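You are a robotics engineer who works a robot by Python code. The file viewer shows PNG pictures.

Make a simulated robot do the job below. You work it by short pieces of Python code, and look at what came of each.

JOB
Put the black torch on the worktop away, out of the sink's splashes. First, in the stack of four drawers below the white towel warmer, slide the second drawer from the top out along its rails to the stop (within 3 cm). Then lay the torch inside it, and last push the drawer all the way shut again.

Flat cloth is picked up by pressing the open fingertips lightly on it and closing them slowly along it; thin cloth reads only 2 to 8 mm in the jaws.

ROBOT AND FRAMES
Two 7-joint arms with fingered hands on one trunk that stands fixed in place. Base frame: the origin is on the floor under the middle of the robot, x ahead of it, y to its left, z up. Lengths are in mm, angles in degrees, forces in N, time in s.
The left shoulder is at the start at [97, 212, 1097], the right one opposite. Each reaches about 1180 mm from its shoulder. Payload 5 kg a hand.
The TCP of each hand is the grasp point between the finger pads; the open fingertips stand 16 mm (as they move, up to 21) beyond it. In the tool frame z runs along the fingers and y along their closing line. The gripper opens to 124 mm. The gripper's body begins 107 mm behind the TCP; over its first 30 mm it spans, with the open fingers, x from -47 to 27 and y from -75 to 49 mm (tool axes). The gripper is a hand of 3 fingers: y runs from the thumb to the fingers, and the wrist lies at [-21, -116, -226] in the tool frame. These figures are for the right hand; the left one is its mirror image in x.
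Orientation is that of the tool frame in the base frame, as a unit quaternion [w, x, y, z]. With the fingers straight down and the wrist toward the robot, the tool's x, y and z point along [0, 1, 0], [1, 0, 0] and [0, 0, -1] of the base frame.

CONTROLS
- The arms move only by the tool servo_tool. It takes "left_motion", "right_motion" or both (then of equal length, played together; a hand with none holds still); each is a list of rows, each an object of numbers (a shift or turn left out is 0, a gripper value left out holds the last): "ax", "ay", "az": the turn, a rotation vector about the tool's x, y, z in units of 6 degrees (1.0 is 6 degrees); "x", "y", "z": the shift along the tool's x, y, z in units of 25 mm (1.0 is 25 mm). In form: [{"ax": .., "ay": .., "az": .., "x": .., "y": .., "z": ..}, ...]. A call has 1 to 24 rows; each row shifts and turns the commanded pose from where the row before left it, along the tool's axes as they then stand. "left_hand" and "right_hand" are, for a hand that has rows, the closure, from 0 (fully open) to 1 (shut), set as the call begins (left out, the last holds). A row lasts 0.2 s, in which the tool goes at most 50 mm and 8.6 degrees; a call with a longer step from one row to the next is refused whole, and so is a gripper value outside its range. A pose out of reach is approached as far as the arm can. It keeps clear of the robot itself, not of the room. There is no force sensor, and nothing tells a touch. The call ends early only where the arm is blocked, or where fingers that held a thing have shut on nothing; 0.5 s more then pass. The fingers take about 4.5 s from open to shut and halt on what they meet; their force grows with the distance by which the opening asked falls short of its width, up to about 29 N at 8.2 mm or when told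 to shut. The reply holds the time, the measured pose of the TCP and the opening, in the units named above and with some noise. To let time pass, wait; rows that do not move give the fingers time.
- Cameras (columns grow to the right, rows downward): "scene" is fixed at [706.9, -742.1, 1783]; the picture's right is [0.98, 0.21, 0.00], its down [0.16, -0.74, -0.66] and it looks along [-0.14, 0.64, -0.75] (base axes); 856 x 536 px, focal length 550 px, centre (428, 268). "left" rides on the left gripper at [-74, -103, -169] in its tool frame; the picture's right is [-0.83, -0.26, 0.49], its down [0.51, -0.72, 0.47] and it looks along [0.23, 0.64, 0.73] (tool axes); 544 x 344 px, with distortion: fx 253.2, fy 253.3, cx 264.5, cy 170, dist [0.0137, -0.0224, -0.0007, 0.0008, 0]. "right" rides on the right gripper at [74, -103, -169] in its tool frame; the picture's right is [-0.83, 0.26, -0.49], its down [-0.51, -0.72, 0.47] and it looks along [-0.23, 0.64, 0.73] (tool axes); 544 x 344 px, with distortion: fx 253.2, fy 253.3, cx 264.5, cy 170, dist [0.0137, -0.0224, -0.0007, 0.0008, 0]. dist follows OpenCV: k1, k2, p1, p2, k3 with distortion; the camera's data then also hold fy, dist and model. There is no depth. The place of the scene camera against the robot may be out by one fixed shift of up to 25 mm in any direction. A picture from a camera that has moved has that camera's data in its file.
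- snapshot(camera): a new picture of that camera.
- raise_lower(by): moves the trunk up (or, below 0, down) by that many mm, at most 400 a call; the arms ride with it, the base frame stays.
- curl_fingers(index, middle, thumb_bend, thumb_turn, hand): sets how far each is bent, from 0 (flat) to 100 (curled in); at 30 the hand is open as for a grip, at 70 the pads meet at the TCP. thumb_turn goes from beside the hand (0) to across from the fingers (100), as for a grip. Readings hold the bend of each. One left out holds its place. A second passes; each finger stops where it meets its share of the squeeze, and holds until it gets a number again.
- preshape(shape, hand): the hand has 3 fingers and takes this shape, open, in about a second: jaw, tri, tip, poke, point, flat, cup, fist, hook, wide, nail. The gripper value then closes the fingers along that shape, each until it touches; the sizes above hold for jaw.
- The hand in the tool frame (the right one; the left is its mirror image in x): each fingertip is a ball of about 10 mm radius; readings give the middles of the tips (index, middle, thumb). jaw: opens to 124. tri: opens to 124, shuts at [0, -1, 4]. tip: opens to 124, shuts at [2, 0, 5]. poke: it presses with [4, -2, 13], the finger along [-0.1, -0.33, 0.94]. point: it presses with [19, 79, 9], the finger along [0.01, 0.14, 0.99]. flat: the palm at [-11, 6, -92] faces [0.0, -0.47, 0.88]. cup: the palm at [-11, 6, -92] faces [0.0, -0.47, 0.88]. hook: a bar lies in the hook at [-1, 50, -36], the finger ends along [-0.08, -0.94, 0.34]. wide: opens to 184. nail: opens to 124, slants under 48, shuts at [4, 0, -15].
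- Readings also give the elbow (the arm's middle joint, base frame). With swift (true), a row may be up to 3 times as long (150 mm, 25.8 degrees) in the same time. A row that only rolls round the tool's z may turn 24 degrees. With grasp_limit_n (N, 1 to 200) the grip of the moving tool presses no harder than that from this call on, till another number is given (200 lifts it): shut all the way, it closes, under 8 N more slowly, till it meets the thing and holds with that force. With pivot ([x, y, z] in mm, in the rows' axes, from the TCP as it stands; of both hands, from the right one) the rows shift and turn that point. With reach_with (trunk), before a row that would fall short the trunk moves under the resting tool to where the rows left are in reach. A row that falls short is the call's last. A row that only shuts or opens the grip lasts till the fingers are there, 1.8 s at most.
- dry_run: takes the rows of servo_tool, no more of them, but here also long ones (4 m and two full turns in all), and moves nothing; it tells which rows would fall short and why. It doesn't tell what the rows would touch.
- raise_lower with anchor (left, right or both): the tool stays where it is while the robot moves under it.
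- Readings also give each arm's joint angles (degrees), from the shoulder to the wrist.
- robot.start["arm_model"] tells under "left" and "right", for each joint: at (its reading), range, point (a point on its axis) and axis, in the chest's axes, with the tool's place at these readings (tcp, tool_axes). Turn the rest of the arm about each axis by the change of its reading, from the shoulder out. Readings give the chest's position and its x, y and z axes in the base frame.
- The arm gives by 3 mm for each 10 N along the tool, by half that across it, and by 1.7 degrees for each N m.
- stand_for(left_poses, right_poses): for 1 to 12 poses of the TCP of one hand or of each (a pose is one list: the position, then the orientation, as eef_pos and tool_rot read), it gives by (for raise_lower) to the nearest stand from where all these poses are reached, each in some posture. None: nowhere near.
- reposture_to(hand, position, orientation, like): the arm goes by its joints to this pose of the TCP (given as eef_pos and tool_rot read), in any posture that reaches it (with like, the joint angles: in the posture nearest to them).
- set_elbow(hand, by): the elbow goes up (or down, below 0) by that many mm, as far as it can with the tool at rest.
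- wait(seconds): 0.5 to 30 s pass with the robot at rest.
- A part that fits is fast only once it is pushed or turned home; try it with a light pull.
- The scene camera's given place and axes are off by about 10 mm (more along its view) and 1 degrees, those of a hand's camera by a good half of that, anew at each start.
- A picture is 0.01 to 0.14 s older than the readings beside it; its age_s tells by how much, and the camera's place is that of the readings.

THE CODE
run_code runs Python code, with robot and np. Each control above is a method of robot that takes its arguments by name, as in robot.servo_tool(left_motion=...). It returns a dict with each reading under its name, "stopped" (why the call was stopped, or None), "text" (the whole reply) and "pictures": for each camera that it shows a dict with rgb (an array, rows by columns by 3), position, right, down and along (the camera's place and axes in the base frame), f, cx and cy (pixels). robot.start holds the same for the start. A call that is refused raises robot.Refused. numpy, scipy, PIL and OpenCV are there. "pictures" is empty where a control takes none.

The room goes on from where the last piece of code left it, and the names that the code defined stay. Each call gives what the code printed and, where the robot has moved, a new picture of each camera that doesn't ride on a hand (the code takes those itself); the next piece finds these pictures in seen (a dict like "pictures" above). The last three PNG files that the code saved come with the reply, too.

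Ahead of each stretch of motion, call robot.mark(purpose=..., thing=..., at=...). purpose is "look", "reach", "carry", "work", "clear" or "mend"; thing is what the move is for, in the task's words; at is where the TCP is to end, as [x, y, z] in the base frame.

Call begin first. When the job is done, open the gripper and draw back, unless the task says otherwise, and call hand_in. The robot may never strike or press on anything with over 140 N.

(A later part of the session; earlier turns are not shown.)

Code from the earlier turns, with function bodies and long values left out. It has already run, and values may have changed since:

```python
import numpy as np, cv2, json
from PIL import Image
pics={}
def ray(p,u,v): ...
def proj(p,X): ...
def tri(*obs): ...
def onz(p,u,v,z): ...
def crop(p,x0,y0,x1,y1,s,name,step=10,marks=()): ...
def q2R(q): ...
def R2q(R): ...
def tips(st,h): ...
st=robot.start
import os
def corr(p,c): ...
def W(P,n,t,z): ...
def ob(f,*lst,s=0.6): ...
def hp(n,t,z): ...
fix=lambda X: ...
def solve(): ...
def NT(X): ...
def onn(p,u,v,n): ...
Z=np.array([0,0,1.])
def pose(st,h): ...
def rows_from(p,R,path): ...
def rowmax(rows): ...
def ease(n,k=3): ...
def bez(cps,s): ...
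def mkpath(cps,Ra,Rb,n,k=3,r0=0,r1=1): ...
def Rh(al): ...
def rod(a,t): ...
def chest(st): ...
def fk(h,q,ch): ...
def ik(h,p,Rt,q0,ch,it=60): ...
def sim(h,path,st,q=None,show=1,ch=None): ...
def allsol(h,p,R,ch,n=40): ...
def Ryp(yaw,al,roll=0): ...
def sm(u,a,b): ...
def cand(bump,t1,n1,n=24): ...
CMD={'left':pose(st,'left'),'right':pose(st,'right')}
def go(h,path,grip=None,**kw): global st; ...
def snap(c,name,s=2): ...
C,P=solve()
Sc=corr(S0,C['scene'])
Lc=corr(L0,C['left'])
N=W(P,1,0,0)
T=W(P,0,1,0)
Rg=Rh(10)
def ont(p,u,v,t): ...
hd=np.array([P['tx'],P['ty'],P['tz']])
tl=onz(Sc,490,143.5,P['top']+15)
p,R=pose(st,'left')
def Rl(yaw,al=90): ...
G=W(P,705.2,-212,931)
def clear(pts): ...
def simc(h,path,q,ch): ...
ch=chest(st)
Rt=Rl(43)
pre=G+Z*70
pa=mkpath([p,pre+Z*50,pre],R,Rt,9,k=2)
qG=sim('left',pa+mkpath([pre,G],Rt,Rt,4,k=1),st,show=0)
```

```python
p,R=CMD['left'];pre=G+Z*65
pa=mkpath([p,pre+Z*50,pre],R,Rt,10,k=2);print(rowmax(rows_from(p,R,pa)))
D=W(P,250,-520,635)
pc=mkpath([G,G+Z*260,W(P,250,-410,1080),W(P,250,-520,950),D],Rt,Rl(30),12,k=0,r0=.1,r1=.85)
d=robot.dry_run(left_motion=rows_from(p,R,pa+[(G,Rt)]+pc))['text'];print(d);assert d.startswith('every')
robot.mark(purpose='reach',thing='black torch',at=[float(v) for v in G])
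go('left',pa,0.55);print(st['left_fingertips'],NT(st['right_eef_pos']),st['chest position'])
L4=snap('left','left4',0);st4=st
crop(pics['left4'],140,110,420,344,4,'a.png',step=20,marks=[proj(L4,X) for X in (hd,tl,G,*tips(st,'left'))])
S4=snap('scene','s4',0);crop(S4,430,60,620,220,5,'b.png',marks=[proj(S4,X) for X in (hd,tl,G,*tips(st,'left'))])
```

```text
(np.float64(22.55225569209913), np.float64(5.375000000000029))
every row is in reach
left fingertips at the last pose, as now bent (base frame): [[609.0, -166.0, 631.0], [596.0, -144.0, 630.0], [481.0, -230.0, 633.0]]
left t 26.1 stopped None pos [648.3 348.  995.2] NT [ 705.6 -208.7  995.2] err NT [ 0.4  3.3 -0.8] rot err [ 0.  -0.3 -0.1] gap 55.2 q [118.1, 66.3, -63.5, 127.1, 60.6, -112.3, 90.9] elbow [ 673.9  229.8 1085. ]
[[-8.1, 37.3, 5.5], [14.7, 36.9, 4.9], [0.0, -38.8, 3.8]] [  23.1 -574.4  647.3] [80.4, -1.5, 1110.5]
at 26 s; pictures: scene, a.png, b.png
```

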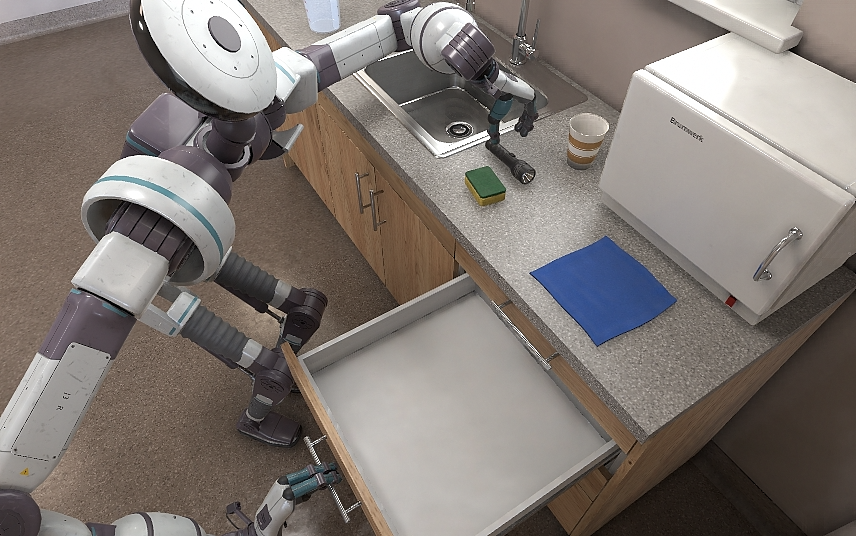

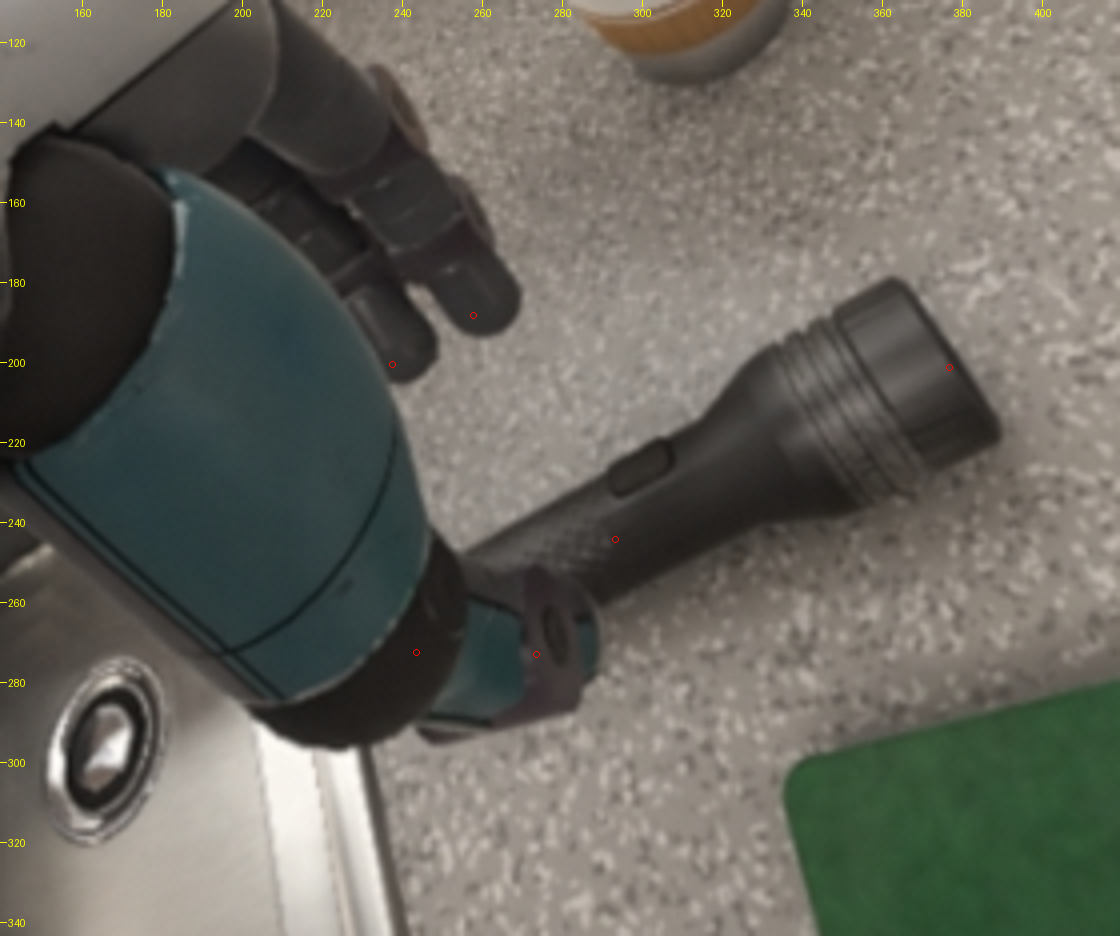

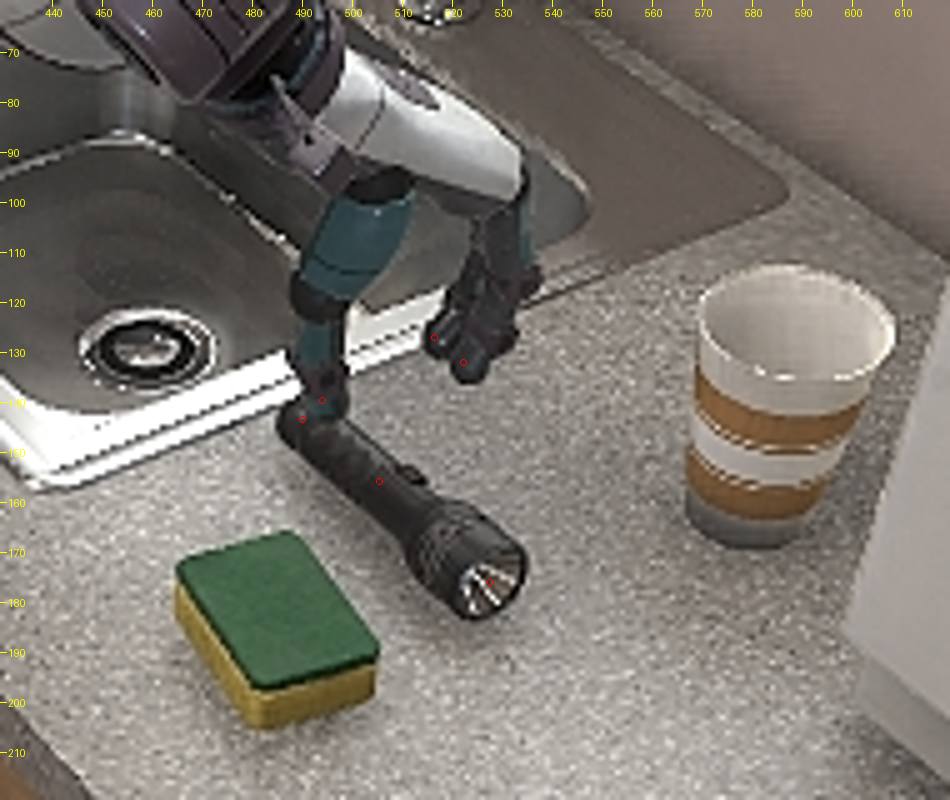

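```python
X,e=tri((L4,300,226),(S4,512,154.5));print('switch',NT(X),e)
X,e=tri((L4,376.5,199),(S4,527.7,176),(Lc,280.3,251.7));print('head',NT(X),e)
print('barrel',NT(onz(L4,280,234.5,929)),NT(onz(L4,295,258,929)))
G=W(P,705.2,-211,930)
robot.mark(purpose='reach',thing='black torch',at=[float(v) for v in G])
go('left',mkpath([CMD['left'][0],G],Rt,Rt,5,k=2))
L5=snap('left','left5',0);crop(pics['left5'],140,110,440,344,3,'a.png',step=20)
if abs(pose(st,'left')[0][2]-G[2])<4:
    go('left',[(G,Rt)],1.0,grasp_limit_n=16)
print(st['left_fingertips'],st['left_bend'])
L6=snap('left','left6',0);crop(pics['left6'],140,110,440,344,3,'c.png',step=20)
S6=snap('scene','s6',0);crop(S6,450,100,570,220,7,'b.png')
```

```text
switch [ 711.8 -228.6  943.6] [0.8, 0.8]
head [ 702.8 -301.5  932.8] [1.3, 0.3, 1.0]
barrel [ 722.6 -201.9  929. ] [ 693.1 -207.9  929. ]
left t 27.5 stopped None pos [649.3 345.5 929. ] NT [ 704.5 -211.2  929. ] err NT [-0.7 -0.2 -1. ] rot err [ 0.  -0.3  0. ] gap 55.1 q [113.0, 67.8, -67.1, 129.0, 55.5, -107.2, 93.8] elbow [ 667.3  243.6 1065. ]
left t 29.5 stopped None pos [649.3 345.4 929.2] NT [ 704.5 -211.3  929.2] err NT [-0.7 -0.3 -0.8] rot err [-0.  -0.1 -0.1] gap 22.5 q [113.0, 67.9, -67.1, 129.1, 55.5, -107.2, 93.9] elbow [ 667.3  243.6 1065. ]
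[[-9.0, 19.5, 5.2], [14.6, 20.3, 3.4], [0.4, -24.9, 3.1]] [64.0, 64.0, 61.0, 100.0]
at 30 s; pictures: scene, a.png, c.png, b.png
```

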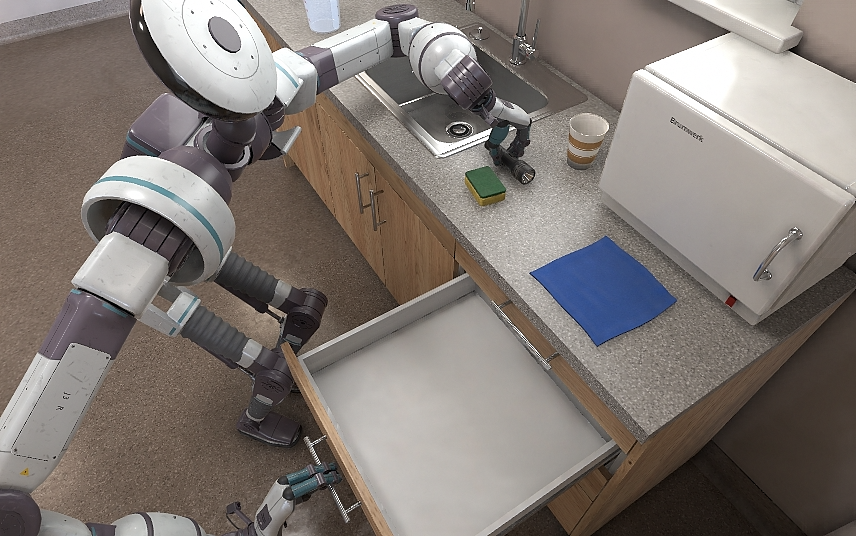

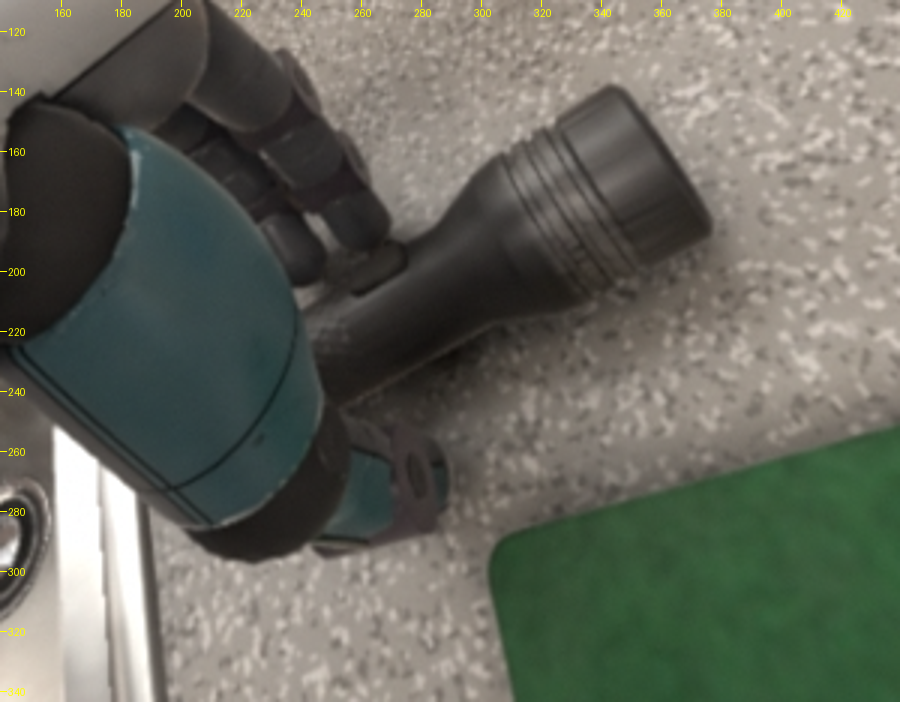

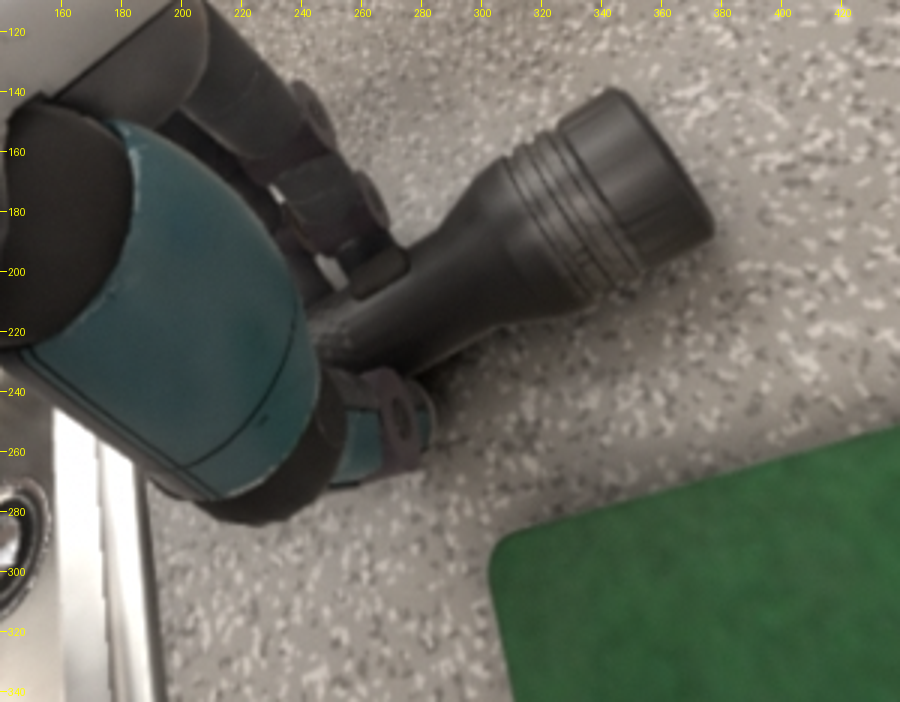

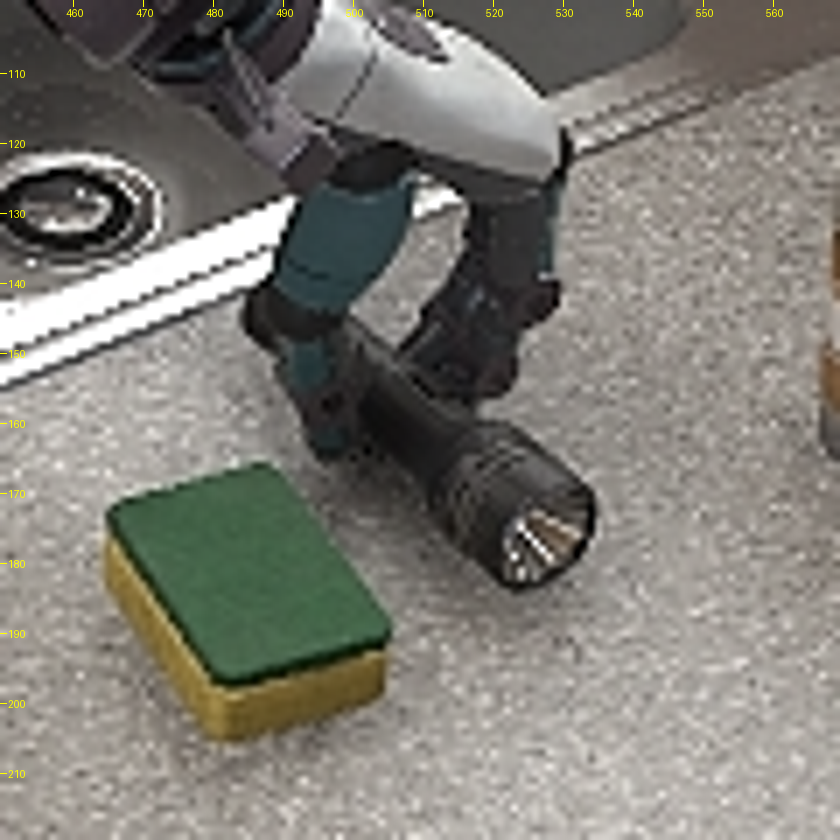

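```python
D=W(P,250,-520,631);Rd=Rl(30)
robot.mark(purpose='carry',thing='black torch',at=[float(v) for v in D])
up=G+Z*50
go('left',[(G+Z*h,Rt) for h in (6,18,34,50)])
print(st['left_fingertips'])
L7=snap('left','left7',0);crop(pics['left7'],140,110,440,344,3,'a.png',step=20)
def dark(k): return pics[k]['rgb'][130:225,285:390].astype(float).mean(2)<95
a,b=dark('left6'),dark('left7');iou=(a&b).sum()/(a|b).sum();print('iou',iou)
M=W(P,255,-510,790)
pc=mkpath([up,up+Z*130-N*30,W(P,330,-380,1080),W(P,260,-490,960),M],Rt,Rd,20,k=2)
print(rowmax(rows_from(up,Rt,pc)));sim('left',pc+mkpath([M,D],Rd,Rd,4),st,show=2)
d=robot.dry_run(left_motion=rows_from(up,Rt,pc+[(D,Rd)]))['text'];print(d)
if iou>0.8 and st['left_finger_gap']>17 and d.startswith('every'):
    go('left',pc);print(st['left_fingertips'],NT(st['right_eef_pos']),st['chest position'])
    L8=snap('left','left8')
```

```text
left t 30.7 stopped None pos [649.9 348.3 980.7] NT [ 706.9 -209.6  980.7] err NT [1.7 1.4 0.7] rot err [ 0.   0.  -0.1] gap 22.5 q [116.4, 66.7, -63.5, 127.7, 59.4, -111.4, 91.3] elbow [ 672.5  232.4 1074.7]
[[-9.0, 19.5, 5.2], [14.6, 20.3, 3.4], [0.4, -24.9, 3.1]]
iou 0.7223577998873663
(np.float64(39.323488407801534), np.float64(0.7222222222222323))
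0 [ 117.   66.  -63.  128.   60. -113.   91.] 0.0 elb [ 674.  226. 1082.] wr [ 586. -186. 1218.] tcp [ 701. -212.  992.]
2 [ 131.   63.  -73.  129.   68. -115.   97.] 0.0 elb [ 680.  200. 1133.] wr [ 542. -201. 1261.] tcp [ 656. -229. 1035.]
4 [ 143.   56.  -82.  132.   77. -115.  107.] 0.0 elb [ 682.  150. 1192.] wr [ 475. -232. 1280.] tcp [ 588. -262. 1055.]
6 [ 147.   47.  -85.  133.   82. -115.  118.] 0.0 elb [ 678.   80. 1231.] wr [ 407. -266. 1281.] tcp [ 519. -300. 1056.]
8 [ 148.   37.  -86.  132.   86. -115.  127.] 0.0 elb [ 664.   -1. 1252.] wr [ 341. -304. 1270.] tcp [ 453. -340. 1044.]
10 [ 146.   26.  -87.  130.   86. -115.  135.] 0.0 elb [ 639.  -84. 1256.] wr [ 279. -342. 1247.] tcp [ 390. -382. 1021.]
12 [ 144.   17.  -89.  127.   84. -114.  140.] 0.0 elb [ 606. -158. 1244.] wr [ 225. -382. 1210.] tcp [ 335. -423.  985.]
14 [ 140.    9.  -93.  123.   80. -112.  143.] 0.0 elb [ 573. -218. 1217.] wr [ 182. -418. 1158.] tcp [ 291. -462.  933.]
16 [ 136.    3.  -99.  119.   74. -109.  144.] 0.0 elb [ 547. -257. 1179.] wr [ 156. -446. 1092.] tcp [ 264. -493.  866.]
18 [ 132.    1. -104.  116.   69. -106.  145.] 0.0 elb [ 535. -275. 1143.] wr [ 149. -459. 1029.] tcp [ 256. -508.  803.]
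20 [ 130.   -0. -107.  115.   66. -104.  146.] 0.0 elb [ 530. -281. 1120.] wr [ 148. -462.  989.] tcp [ 254. -512.  764.]
22 [ 122.   -3. -115.  109.   58.  -99.  147.] 0.0 elb [ 513. -294. 1057.] wr [ 144. -468.  883.] tcp [ 251. -518.  658.]
23 [ 121.   -4. -117.  107.   56.  -98.  148.] 0.0 elb [ 507. -296. 1040.] wr [ 144. -470.  857.] tcp [ 250. -520.  631.]
every row is in reach
left fingertips at the last pose, as now bent (base frame): [[564.0, -192.0, 626.0], [553.0, -170.0, 627.0], [522.0, -205.0, 628.0]]
at 31 s; pictures: scene, a.png
```

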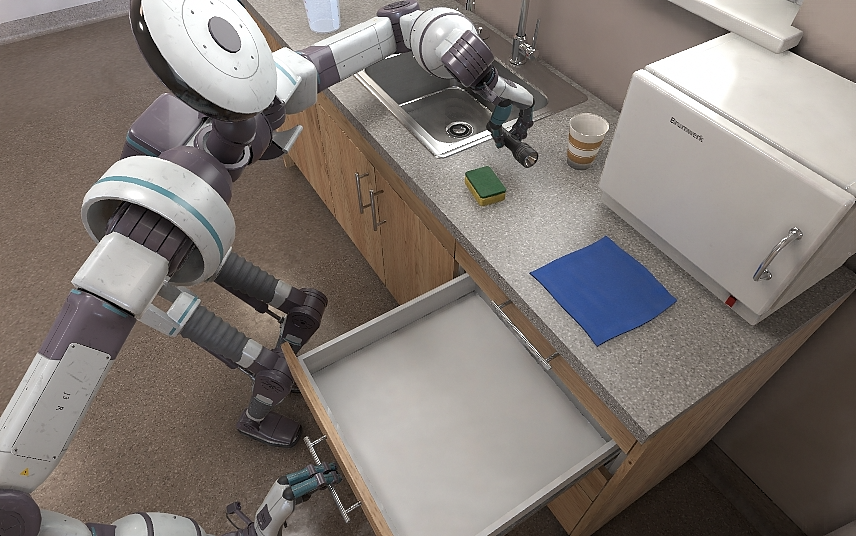

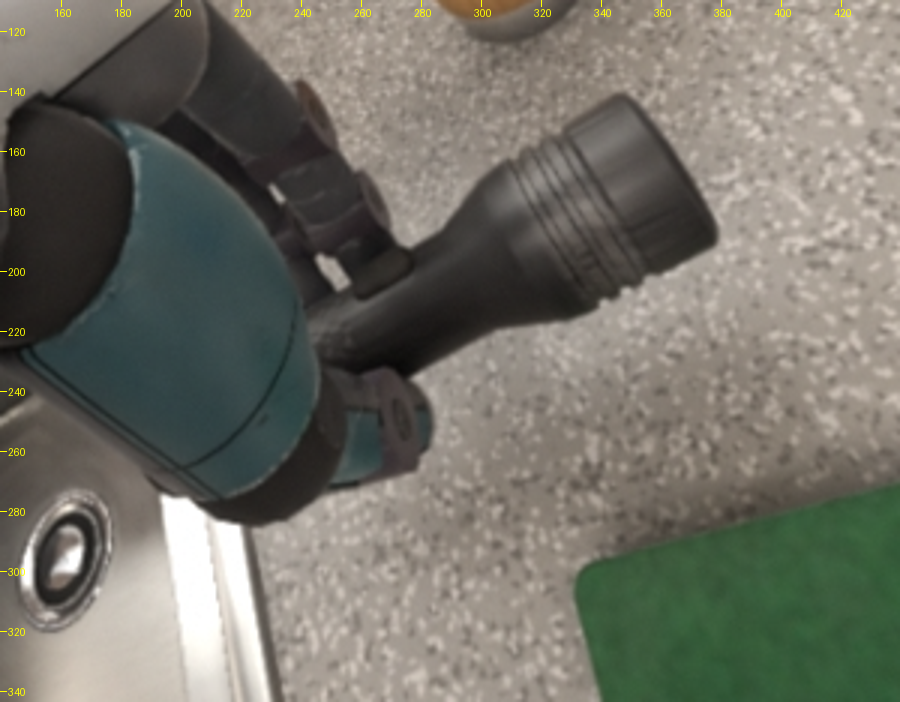

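```python
go('left',pc);print(st['left_fingertips'],NT(st['right_eef_pos']),st['chest position'])
L8=snap('left','left8');S8=snap('scene','s8',0)
Q,cl,E,pts=simc('left',mkpath([M,D],Rd,Rd,6),np.array(st['left_joint angles']),chest(st));print(cl,E,NT(pts[3]),Q[-1].round())
```

```text
left t 35.9 stopped None pos [ 539.1 -182.4  789.5] NT [ 254.9 -508.9  789.5] err NT [-0.1  1.1 -0.5] rot err [ 0.1 -0.1  0. ] gap 21.7 q [136.5, -1.4, -108.6, 115.6, 71.5, -99.3, 147.2] elbow [ 519.9 -277.6 1175.3]
[[-9.0, 19.4, 5.5], [15.9, 20.0, 4.2], [-0.1, -24.0, 4.3]] [  23.6 -574.3  647.2] [80.5, -1.4, 1110.5]
[166. 135.] 0.0006185439096431359 [ 493.3 -310.  1076.4] [ 125.   -6. -121.  107.   60.  -93.  151.]
at 36 s; pictures: scene, left8.png
```

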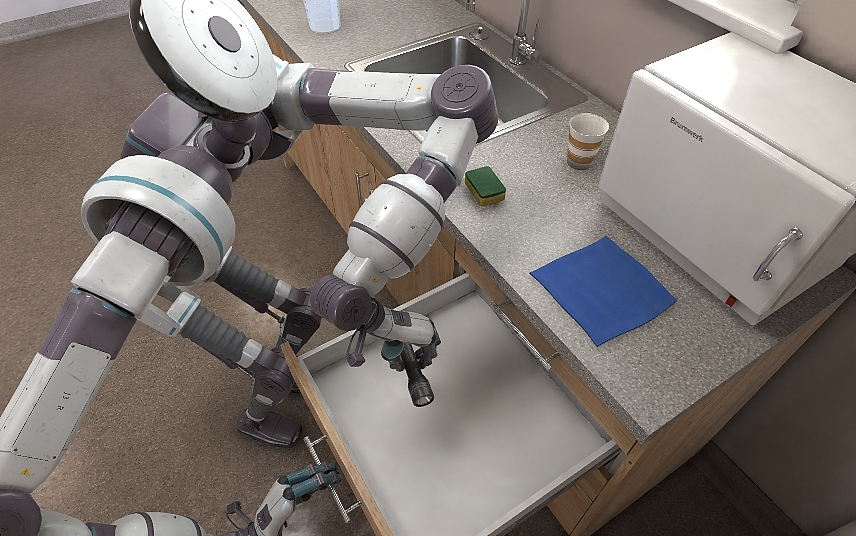

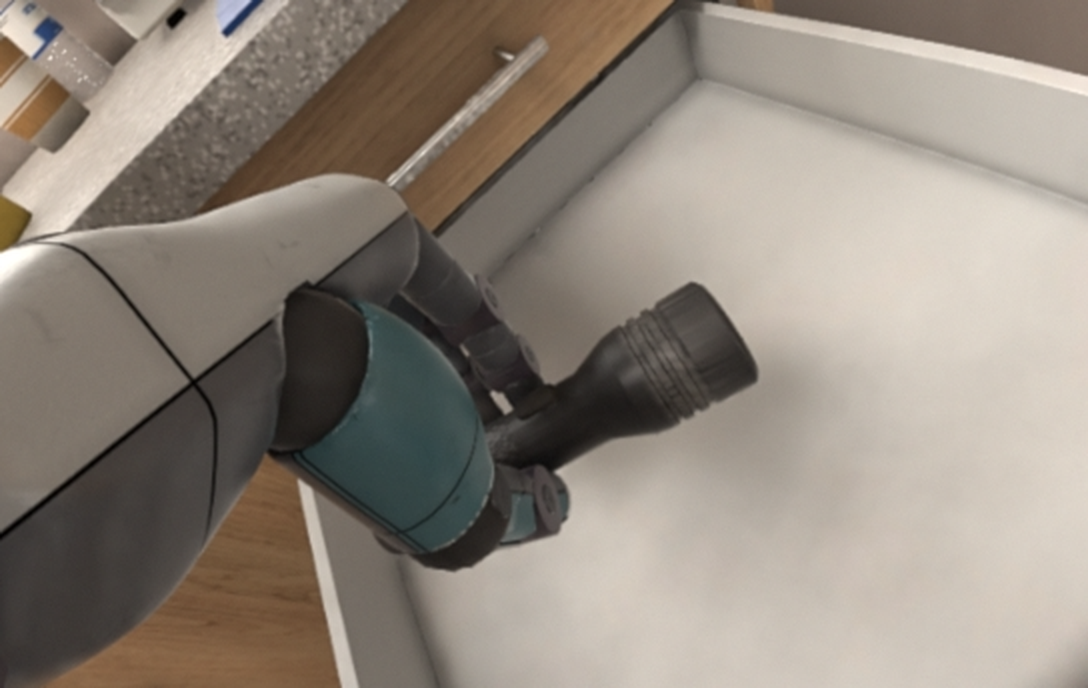

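```python
for z in (600,605,610,615,620):
    print(z,'left wall foot: hand',NT(onz(L8,203,287,z))[1],NT(onz(L8,219,341,z))[1],'scene',NT(onz(S8,394,331,z))[1],'| right',NT(onz(L8,350,39.5,z)),NT(onz(L8,540,102.5,z))[1],'| back hand',NT(onz(L8,297,89,z))[0],'scene',NT(onz(S8,581,413,z))[0])
print(NT(onz(L8,352,6,688)),NT(onz(L8,540,46,688)),NT(onz(L8,173,341,688)))
print(proj(L8,W(P,P['hn'],P['tR'],P['z1'])))
```

```text
600 left wall foot: hand -315.6 -311.6 scene -311.3 | right [ 577.5 -840.4  600. ] -842.7 | back hand 577.6 scene 569.7
605 left wall foot: hand -319.0 -315.0 scene -314.4 | right [ 571.3 -836.4  605. ] -838.6 | back hand 571.5 scene 567.2
610 left wall foot: hand -322.2 -318.4 scene -317.4 | right [ 565.1 -832.4  610. ] -834.6 | back hand 565.3 scene 564.7
615 left wall foot: hand -325.6 -321.8 scene -320.4 | right [ 559.  -828.3  615. ] -830.6 | back hand 559.2 scene 562.1
620 left wall foot: hand -328.9 -325.2 scene -323.4 | right [ 552.8 -824.3  620. ] -826.5 | back hand 553.0 scene 559.6
[ 533.1 -833.1  688. ] [ 251.2 -835.   688. ] [ 278.9 -311.   688. ]
[270.56326281  18.79646943]
at 36 s; pictures: none, as the robot has not moved
```

```python
D=W(P,250,-520,629.5)
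robot.mark(purpose='carry',thing='black torch',at=[float(v) for v in D])
s=np.cumsum([12,24,30,30,26,18,11,6,3.5]);s/=s[-1]
go('left',[(M+(D-M)*u,Rd) for u in s]);print(st['left_fingertips'],NT(st['right_eef_pos']))
L9=snap('left','left9',0);crop(pics['left9'],140,110,440,344,3,'a.png',step=20)
S9=snap('scene','s9',0);crop(S9,350,340,480,470,6,'b.png')
```

```text
left t 38.0 stopped None pos [ 543.1 -194.1  633.6] NT [ 249.5 -520.   633.6] err NT [-0.5  0.   4.1] rot err [ 0.2 -0.1  0. ] gap 22.3 q [114.7, -1.2, -111.4, 107.0, 50.7, -103.3, 143.5] elbow [ 519.9 -277.2  992.6]
[[-8.1, 17.7, 4.7], [14.5, 19.0, 4.5], [-1.3, -23.6, 3.3]] [  23.5 -574.3  647.3]
at 38 s; pictures: scene, a.png, b.png
```

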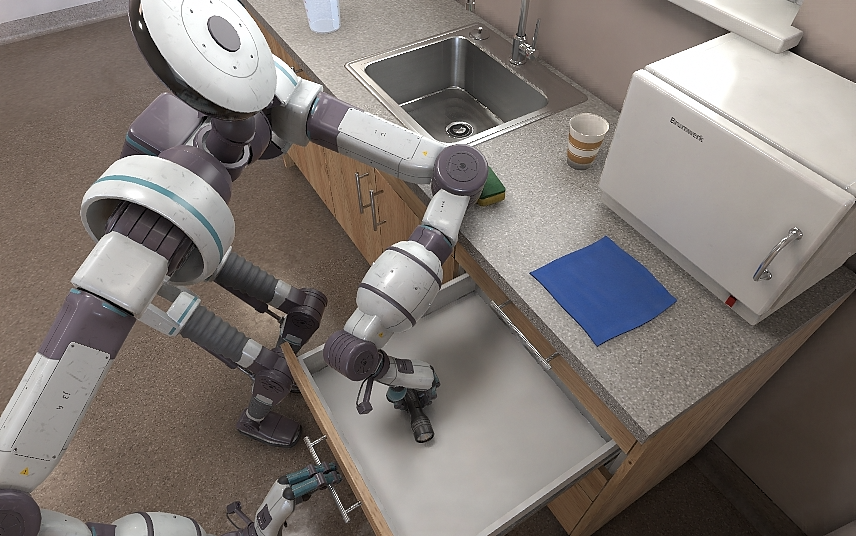

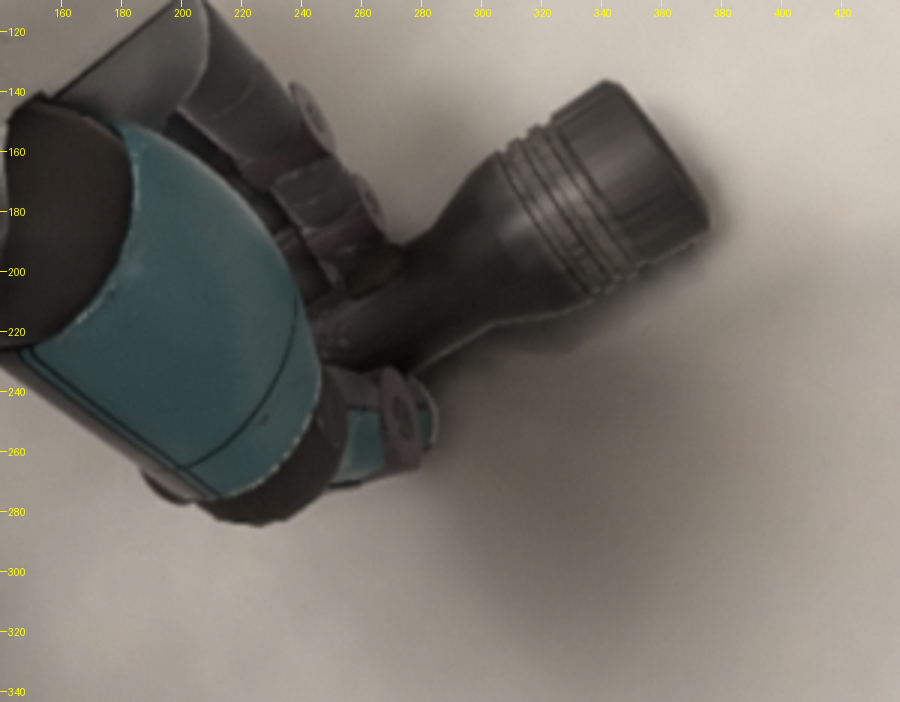

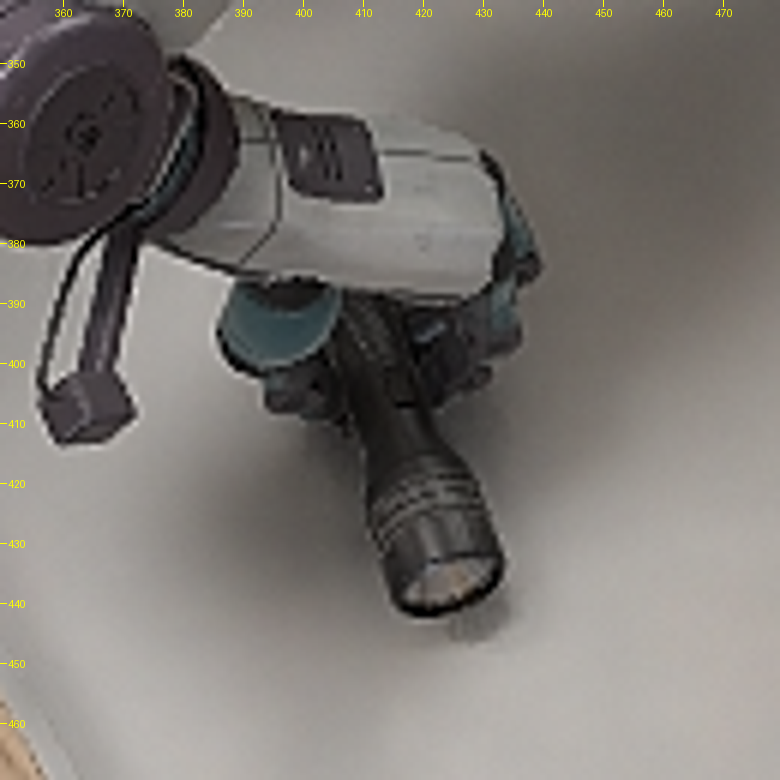

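```python
U=W(P,310,-440,930)
robot.mark(purpose='clear',thing='black torch',at=[float(v) for v in U])
D2=D+Z*4
go('left',[(D+Z*3,Rd),(D2,Rd),(D2,Rd),(D2,Rd),(D2+Z*3,Rd),(D2+Z*12,Rd),(D2+Z*28,Rd)],0.5)
L10=snap('left','left10',0);crop(pics['left10'],140,110,440,344,3,'a.png',step=20)
if st['left_elbow'][2]>1000 and st['left_finger_gap']>50:
    a=CMD['left'][0]
    pu=mkpath([a,a+Z*170,U],Rd,Rd,9,k=1);print(rowmax(rows_from(a,Rd,pu)))
    go('left',pu)
S10=snap('scene','s10',0)
crop(S10,450,110,620,220,4,'c1.png');crop(pics['s3'],450,110,620,220,4,'c2.png')
Image.fromarray(np.vstack([np.array(Image.open('c1.png')),np.array(Image.open('c2.png'))])).save('c.png');os.remove('c1.png');os.remove('c2.png')
crop(S10,350,340,480,470,6,'b.png')
```

```text
left t 39.8 stopped None pos [ 544.2 -192.6  661.9] NT [ 251.3 -519.7  661.9] err NT [1.3 0.3 0.4] rot err [ 0.2 -0.1  0. ] gap 61.3 q [116.1, -0.4, -109.1, 109.0, 52.2, -105.2, 142.9] elbow [ 525.1 -274.2 1006.1]
(np.float64(36.812093367143625), np.float64(3.39361144605881e-15))
left t 42.1 stopped None pos [527.7 -94.1 929.3] NT [ 308.9 -438.1  929.3] err NT [-1.1  1.9 -0.7] rot err [ 0.2 -0.1  0. ] gap 61.1 q [147.2, 12.3, -98.9, 127.3, 81.9, -103.4, 141.9] elbow [ 580.2 -181.8 1267.3]
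at 42 s; pictures: scene, a.png, c.png, b.png
```

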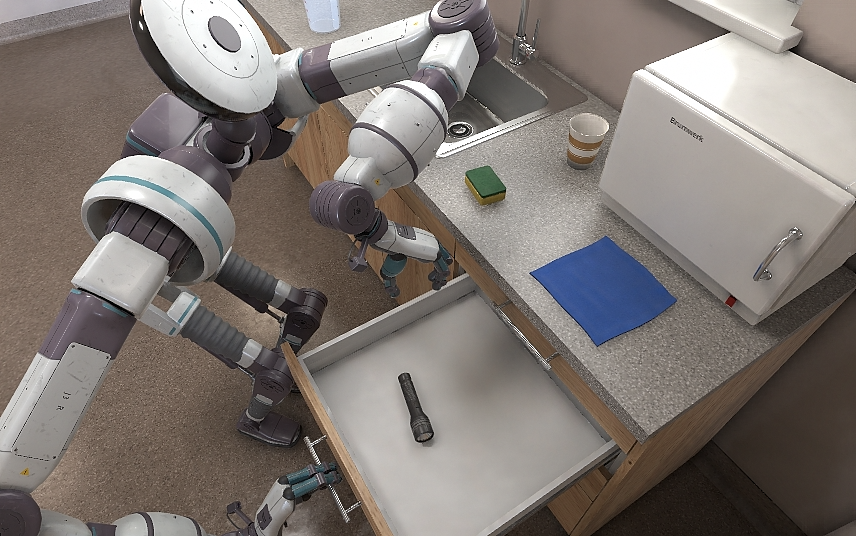

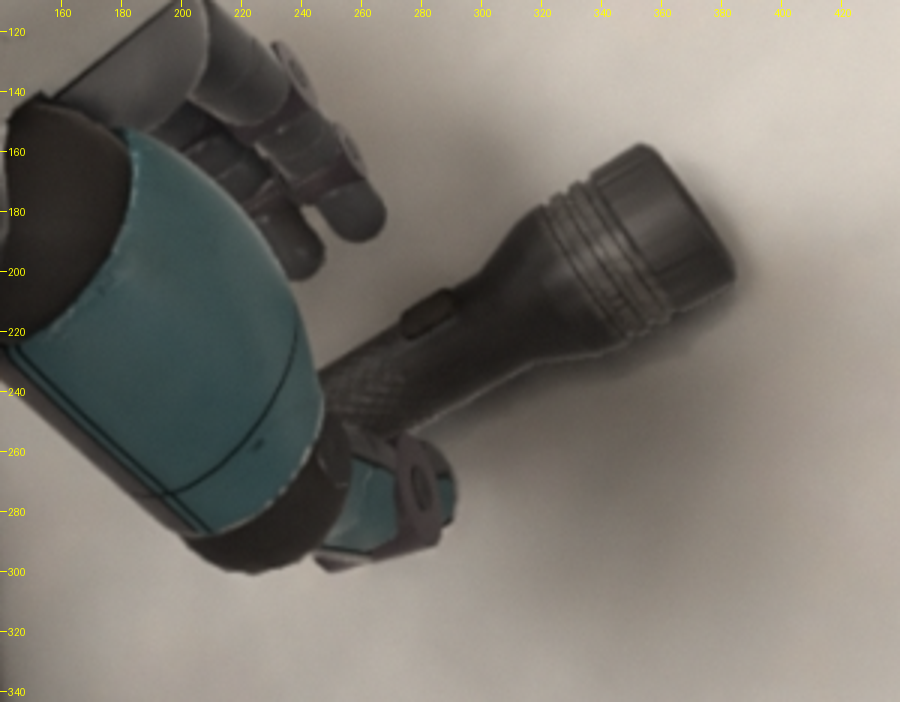

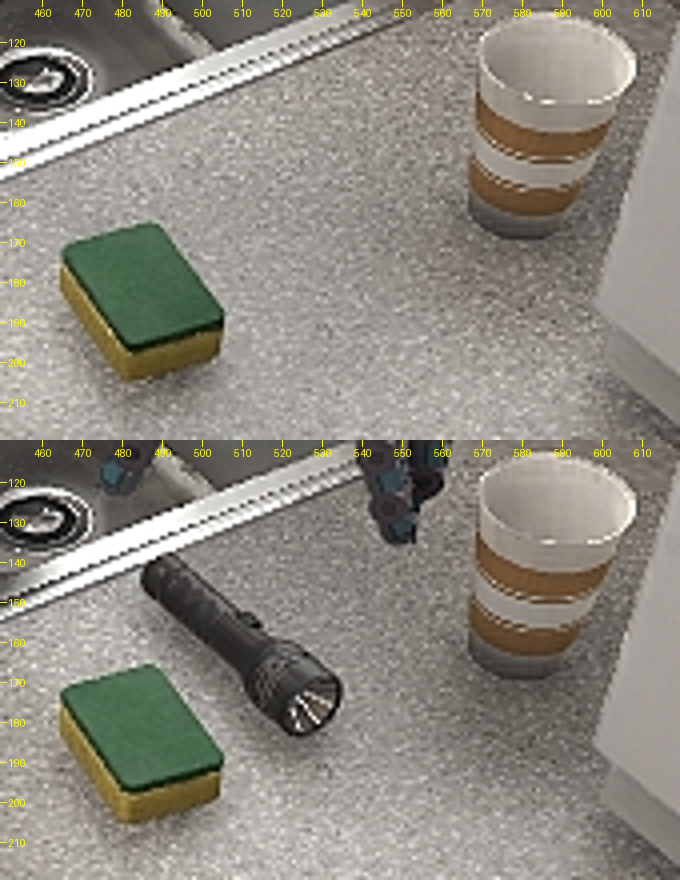

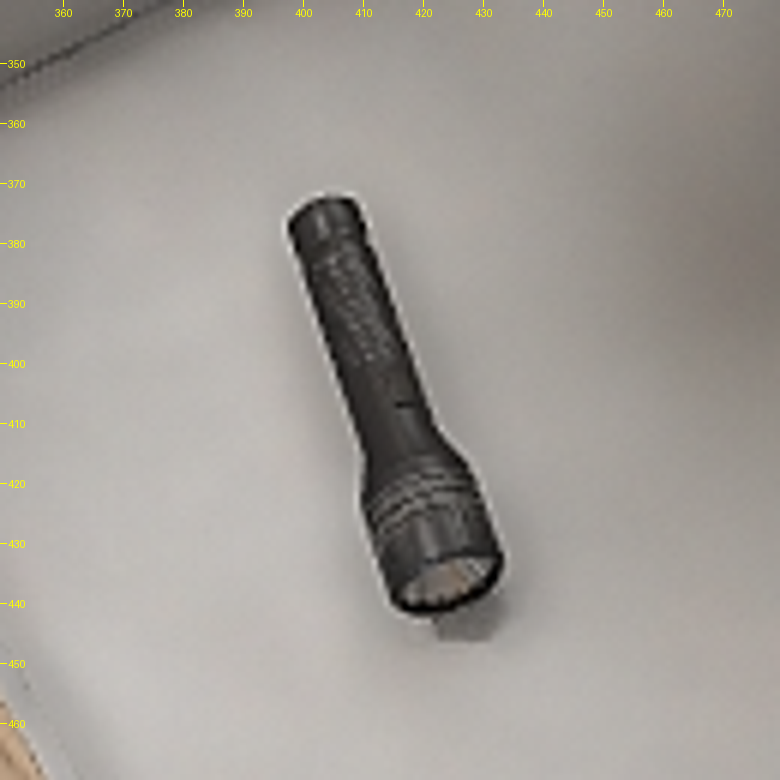

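```python
Hc=W(P,495,-574.8,649)
pp=mkpath([CMD['right'][0],Hc],Rg,Rg,24,k=6);rows=rows_from(*CMD['right'],pp);print(rowmax(rows))
d=robot.dry_run(right_motion=rows)['text'];print(d);assert d.startswith('every')
robot.mark(purpose='work',thing='second drawer from the top',at=[float(v) for v in Hc])
go('right',pp);print(st['right_fingertips'],NT(st['left_eef_pos']),NT(st['left_elbow']))
S11=snap('scene','s11',0);R11=snap('right','right11')
def side(k1,k2,box,s,name):
    crop(pics[k1],*box,s,'c1.png');crop(pics[k2],*box,s,'c2.png')
    Image.fromarray(np.hstack([np.array(Image.open('c1.png')),np.array(Image.open('c2.png'))])).save(name);os.remove('c1.png');os.remove('c2.png')
side('s11','s2',(470,320,560,420),7,'c.png')
```

```text
(np.float64(26.333376699448703), np.float64(0.0))
every row is in reach
right fingertips at the last pose, as now bent (base frame): [[754.0, -50.0, 653.0], [769.0, -69.0, 648.0], [758.0, -60.0, 643.0]]
right t 47.3 stopped None pos [758.2 -56.4 646.6] NT [ 499.2 -573.4  646.6] err NT [ 4.2  1.4 -2.4] rot err [0.  0.2 0. ] gap 0.0 q [51.0, 32.7, -42.6, 84.7, -161.5, -42.2, -161.5] elbow [-151.4 -483.5  701.8]
[[8.8, 4.4, 4.1], [-15.0, 0.7, 3.0], [-0.4, -4.1, 0.9]] [ 310.5 -438.4  928.6] [ 579.9 -181.9 1266.6]
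at 47 s; pictures: scene, right11.png, c.png
```

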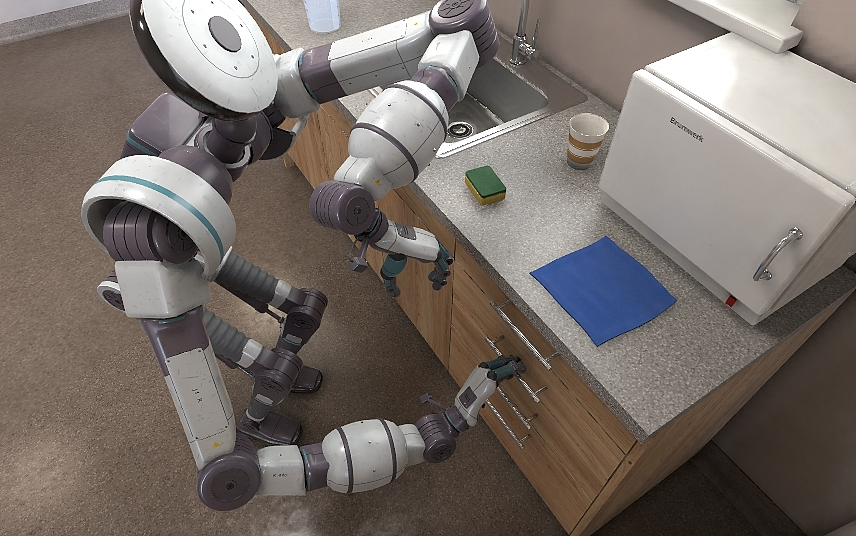

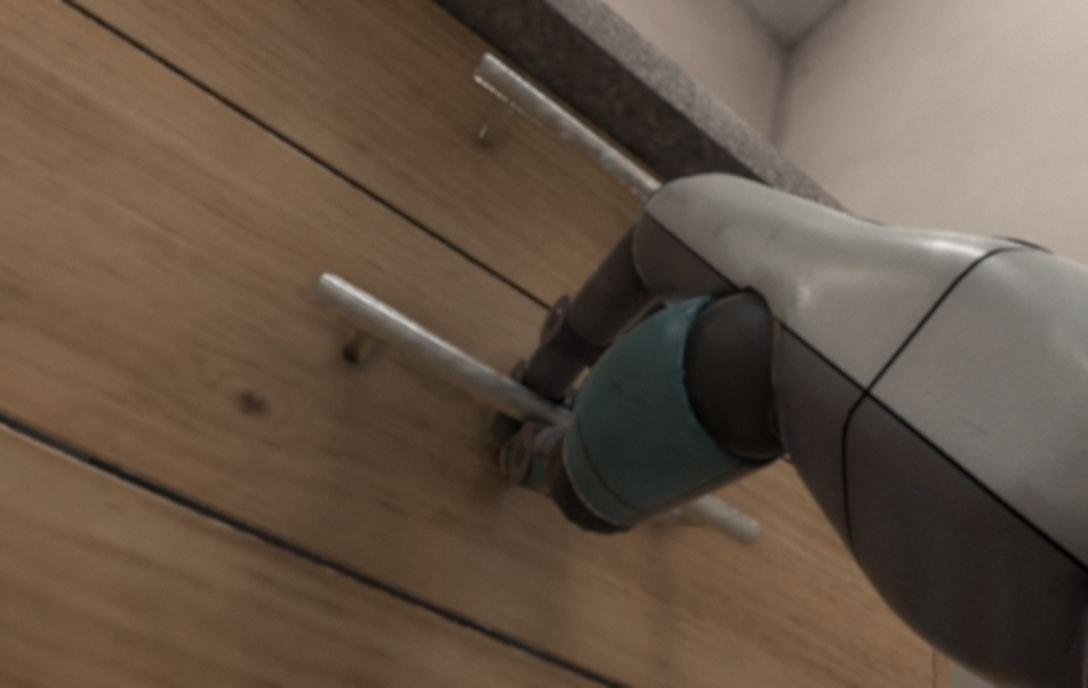

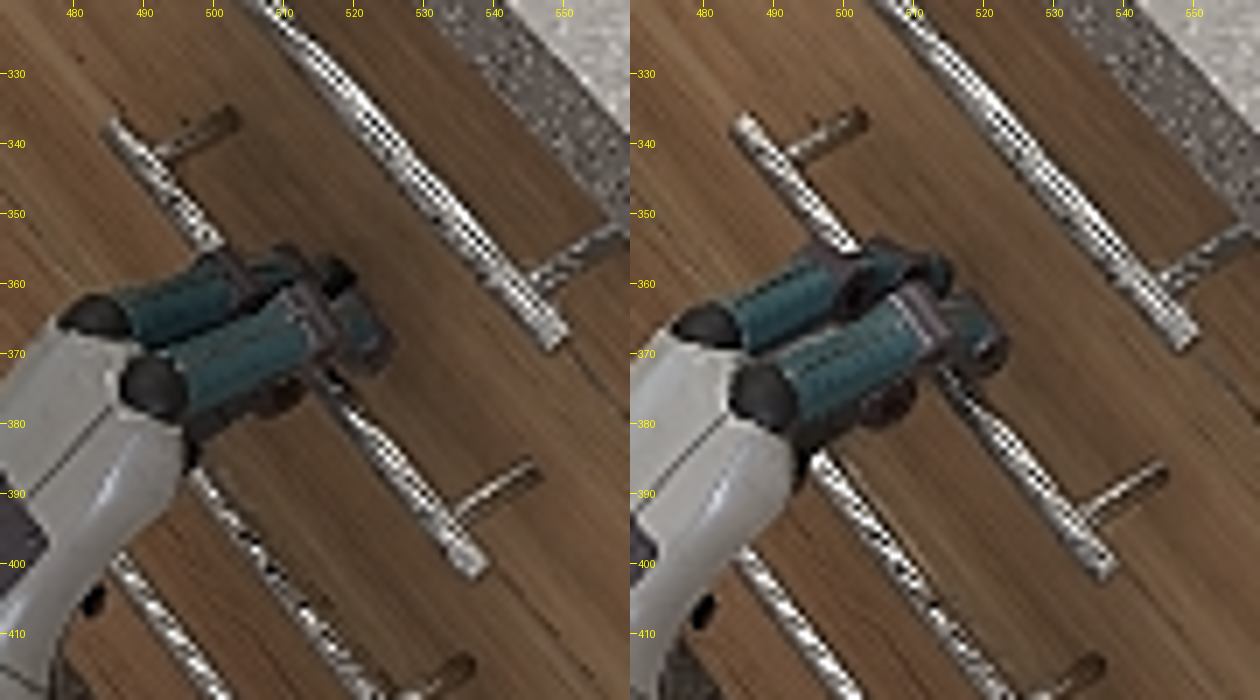

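```python
B=Hc-N*170+Z*25
robot.mark(purpose='clear',thing='handle of the second drawer from the top',at=[float(v) for v in B])
go('right',[(Hc,Rg)],0.68);print(st['right_fingertips'])
S12=snap('scene','s12',0)
def cen(k,box):
    x0,y0,x1,y1=box;im=pics[k]['rgb'][y0:y1,x0:x1].astype(float)
    w=np.clip(im[...,2]-np.median(im[...,2])-20,0,None);ys,xs=np.mgrid[y0:y1,x0:x1]
    return float(np.mean((w*xs).sum(1)/w.sum(1)))
for k in ('s0','s1','s2','s11','s12'): print(k,round(cen(k,(517,381,534,390)),2),round(cen(k,(489,346,505,353)),2))
dx=cen('s1',(517,381,534,390))-cen('s12',(517,381,534,390));print(dx)
if st['right_finger_gap']>30 and dx<0.6:
    go('right',mkpath([Hc,Hc-N*80,B],Rg,Rg,9,k=2),0.0)
    S13=snap('scene','s13',0);R13=snap('right','right13');print(round(cen('s13',(517,381,534,390)),2),round(cen('s13',(489,346,505,353)),2))
    side('s13','s1',(470,290,660,536),3,'c.png')
```

```text
right t 49.1 stopped None pos [756.7 -58.3 647. ] NT [ 496.8 -573.7  647. ] err NT [ 1.8  1.1 -2. ] rot err [ 0.1  0.1 -0. ] gap 38.8 q [50.8, 33.0, -42.5, 85.1, -161.4, -42.1, -161.5] elbow [-155.1 -483.5  703.2]
[[8.2, 28.8, 5.1], [-15.6, 29.0, 5.3], [0.6, -30.9, 2.7]]
s0 526.16 496.74
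s1 526.34 496.79
s2 525.42 496.06
s11 525.64 495.86
s12 525.77 496.01
0.578489771050954
right t 51.3 stopped None pos [ 637.7 -180.5  673.1] NT [ 326.3 -576.9  673.1] err NT [ 1.3 -2.1 -0.9] rot err [ 0.1  0.1 -0. ] gap 120.3 q [34.5, 49.3, -34.7, 100.1, -155.3, -47.6, -163.3] elbow [-307.7 -485.3  768.8]
525.74 496.01
at 51 s; pictures: scene, right13.png, c.png
```

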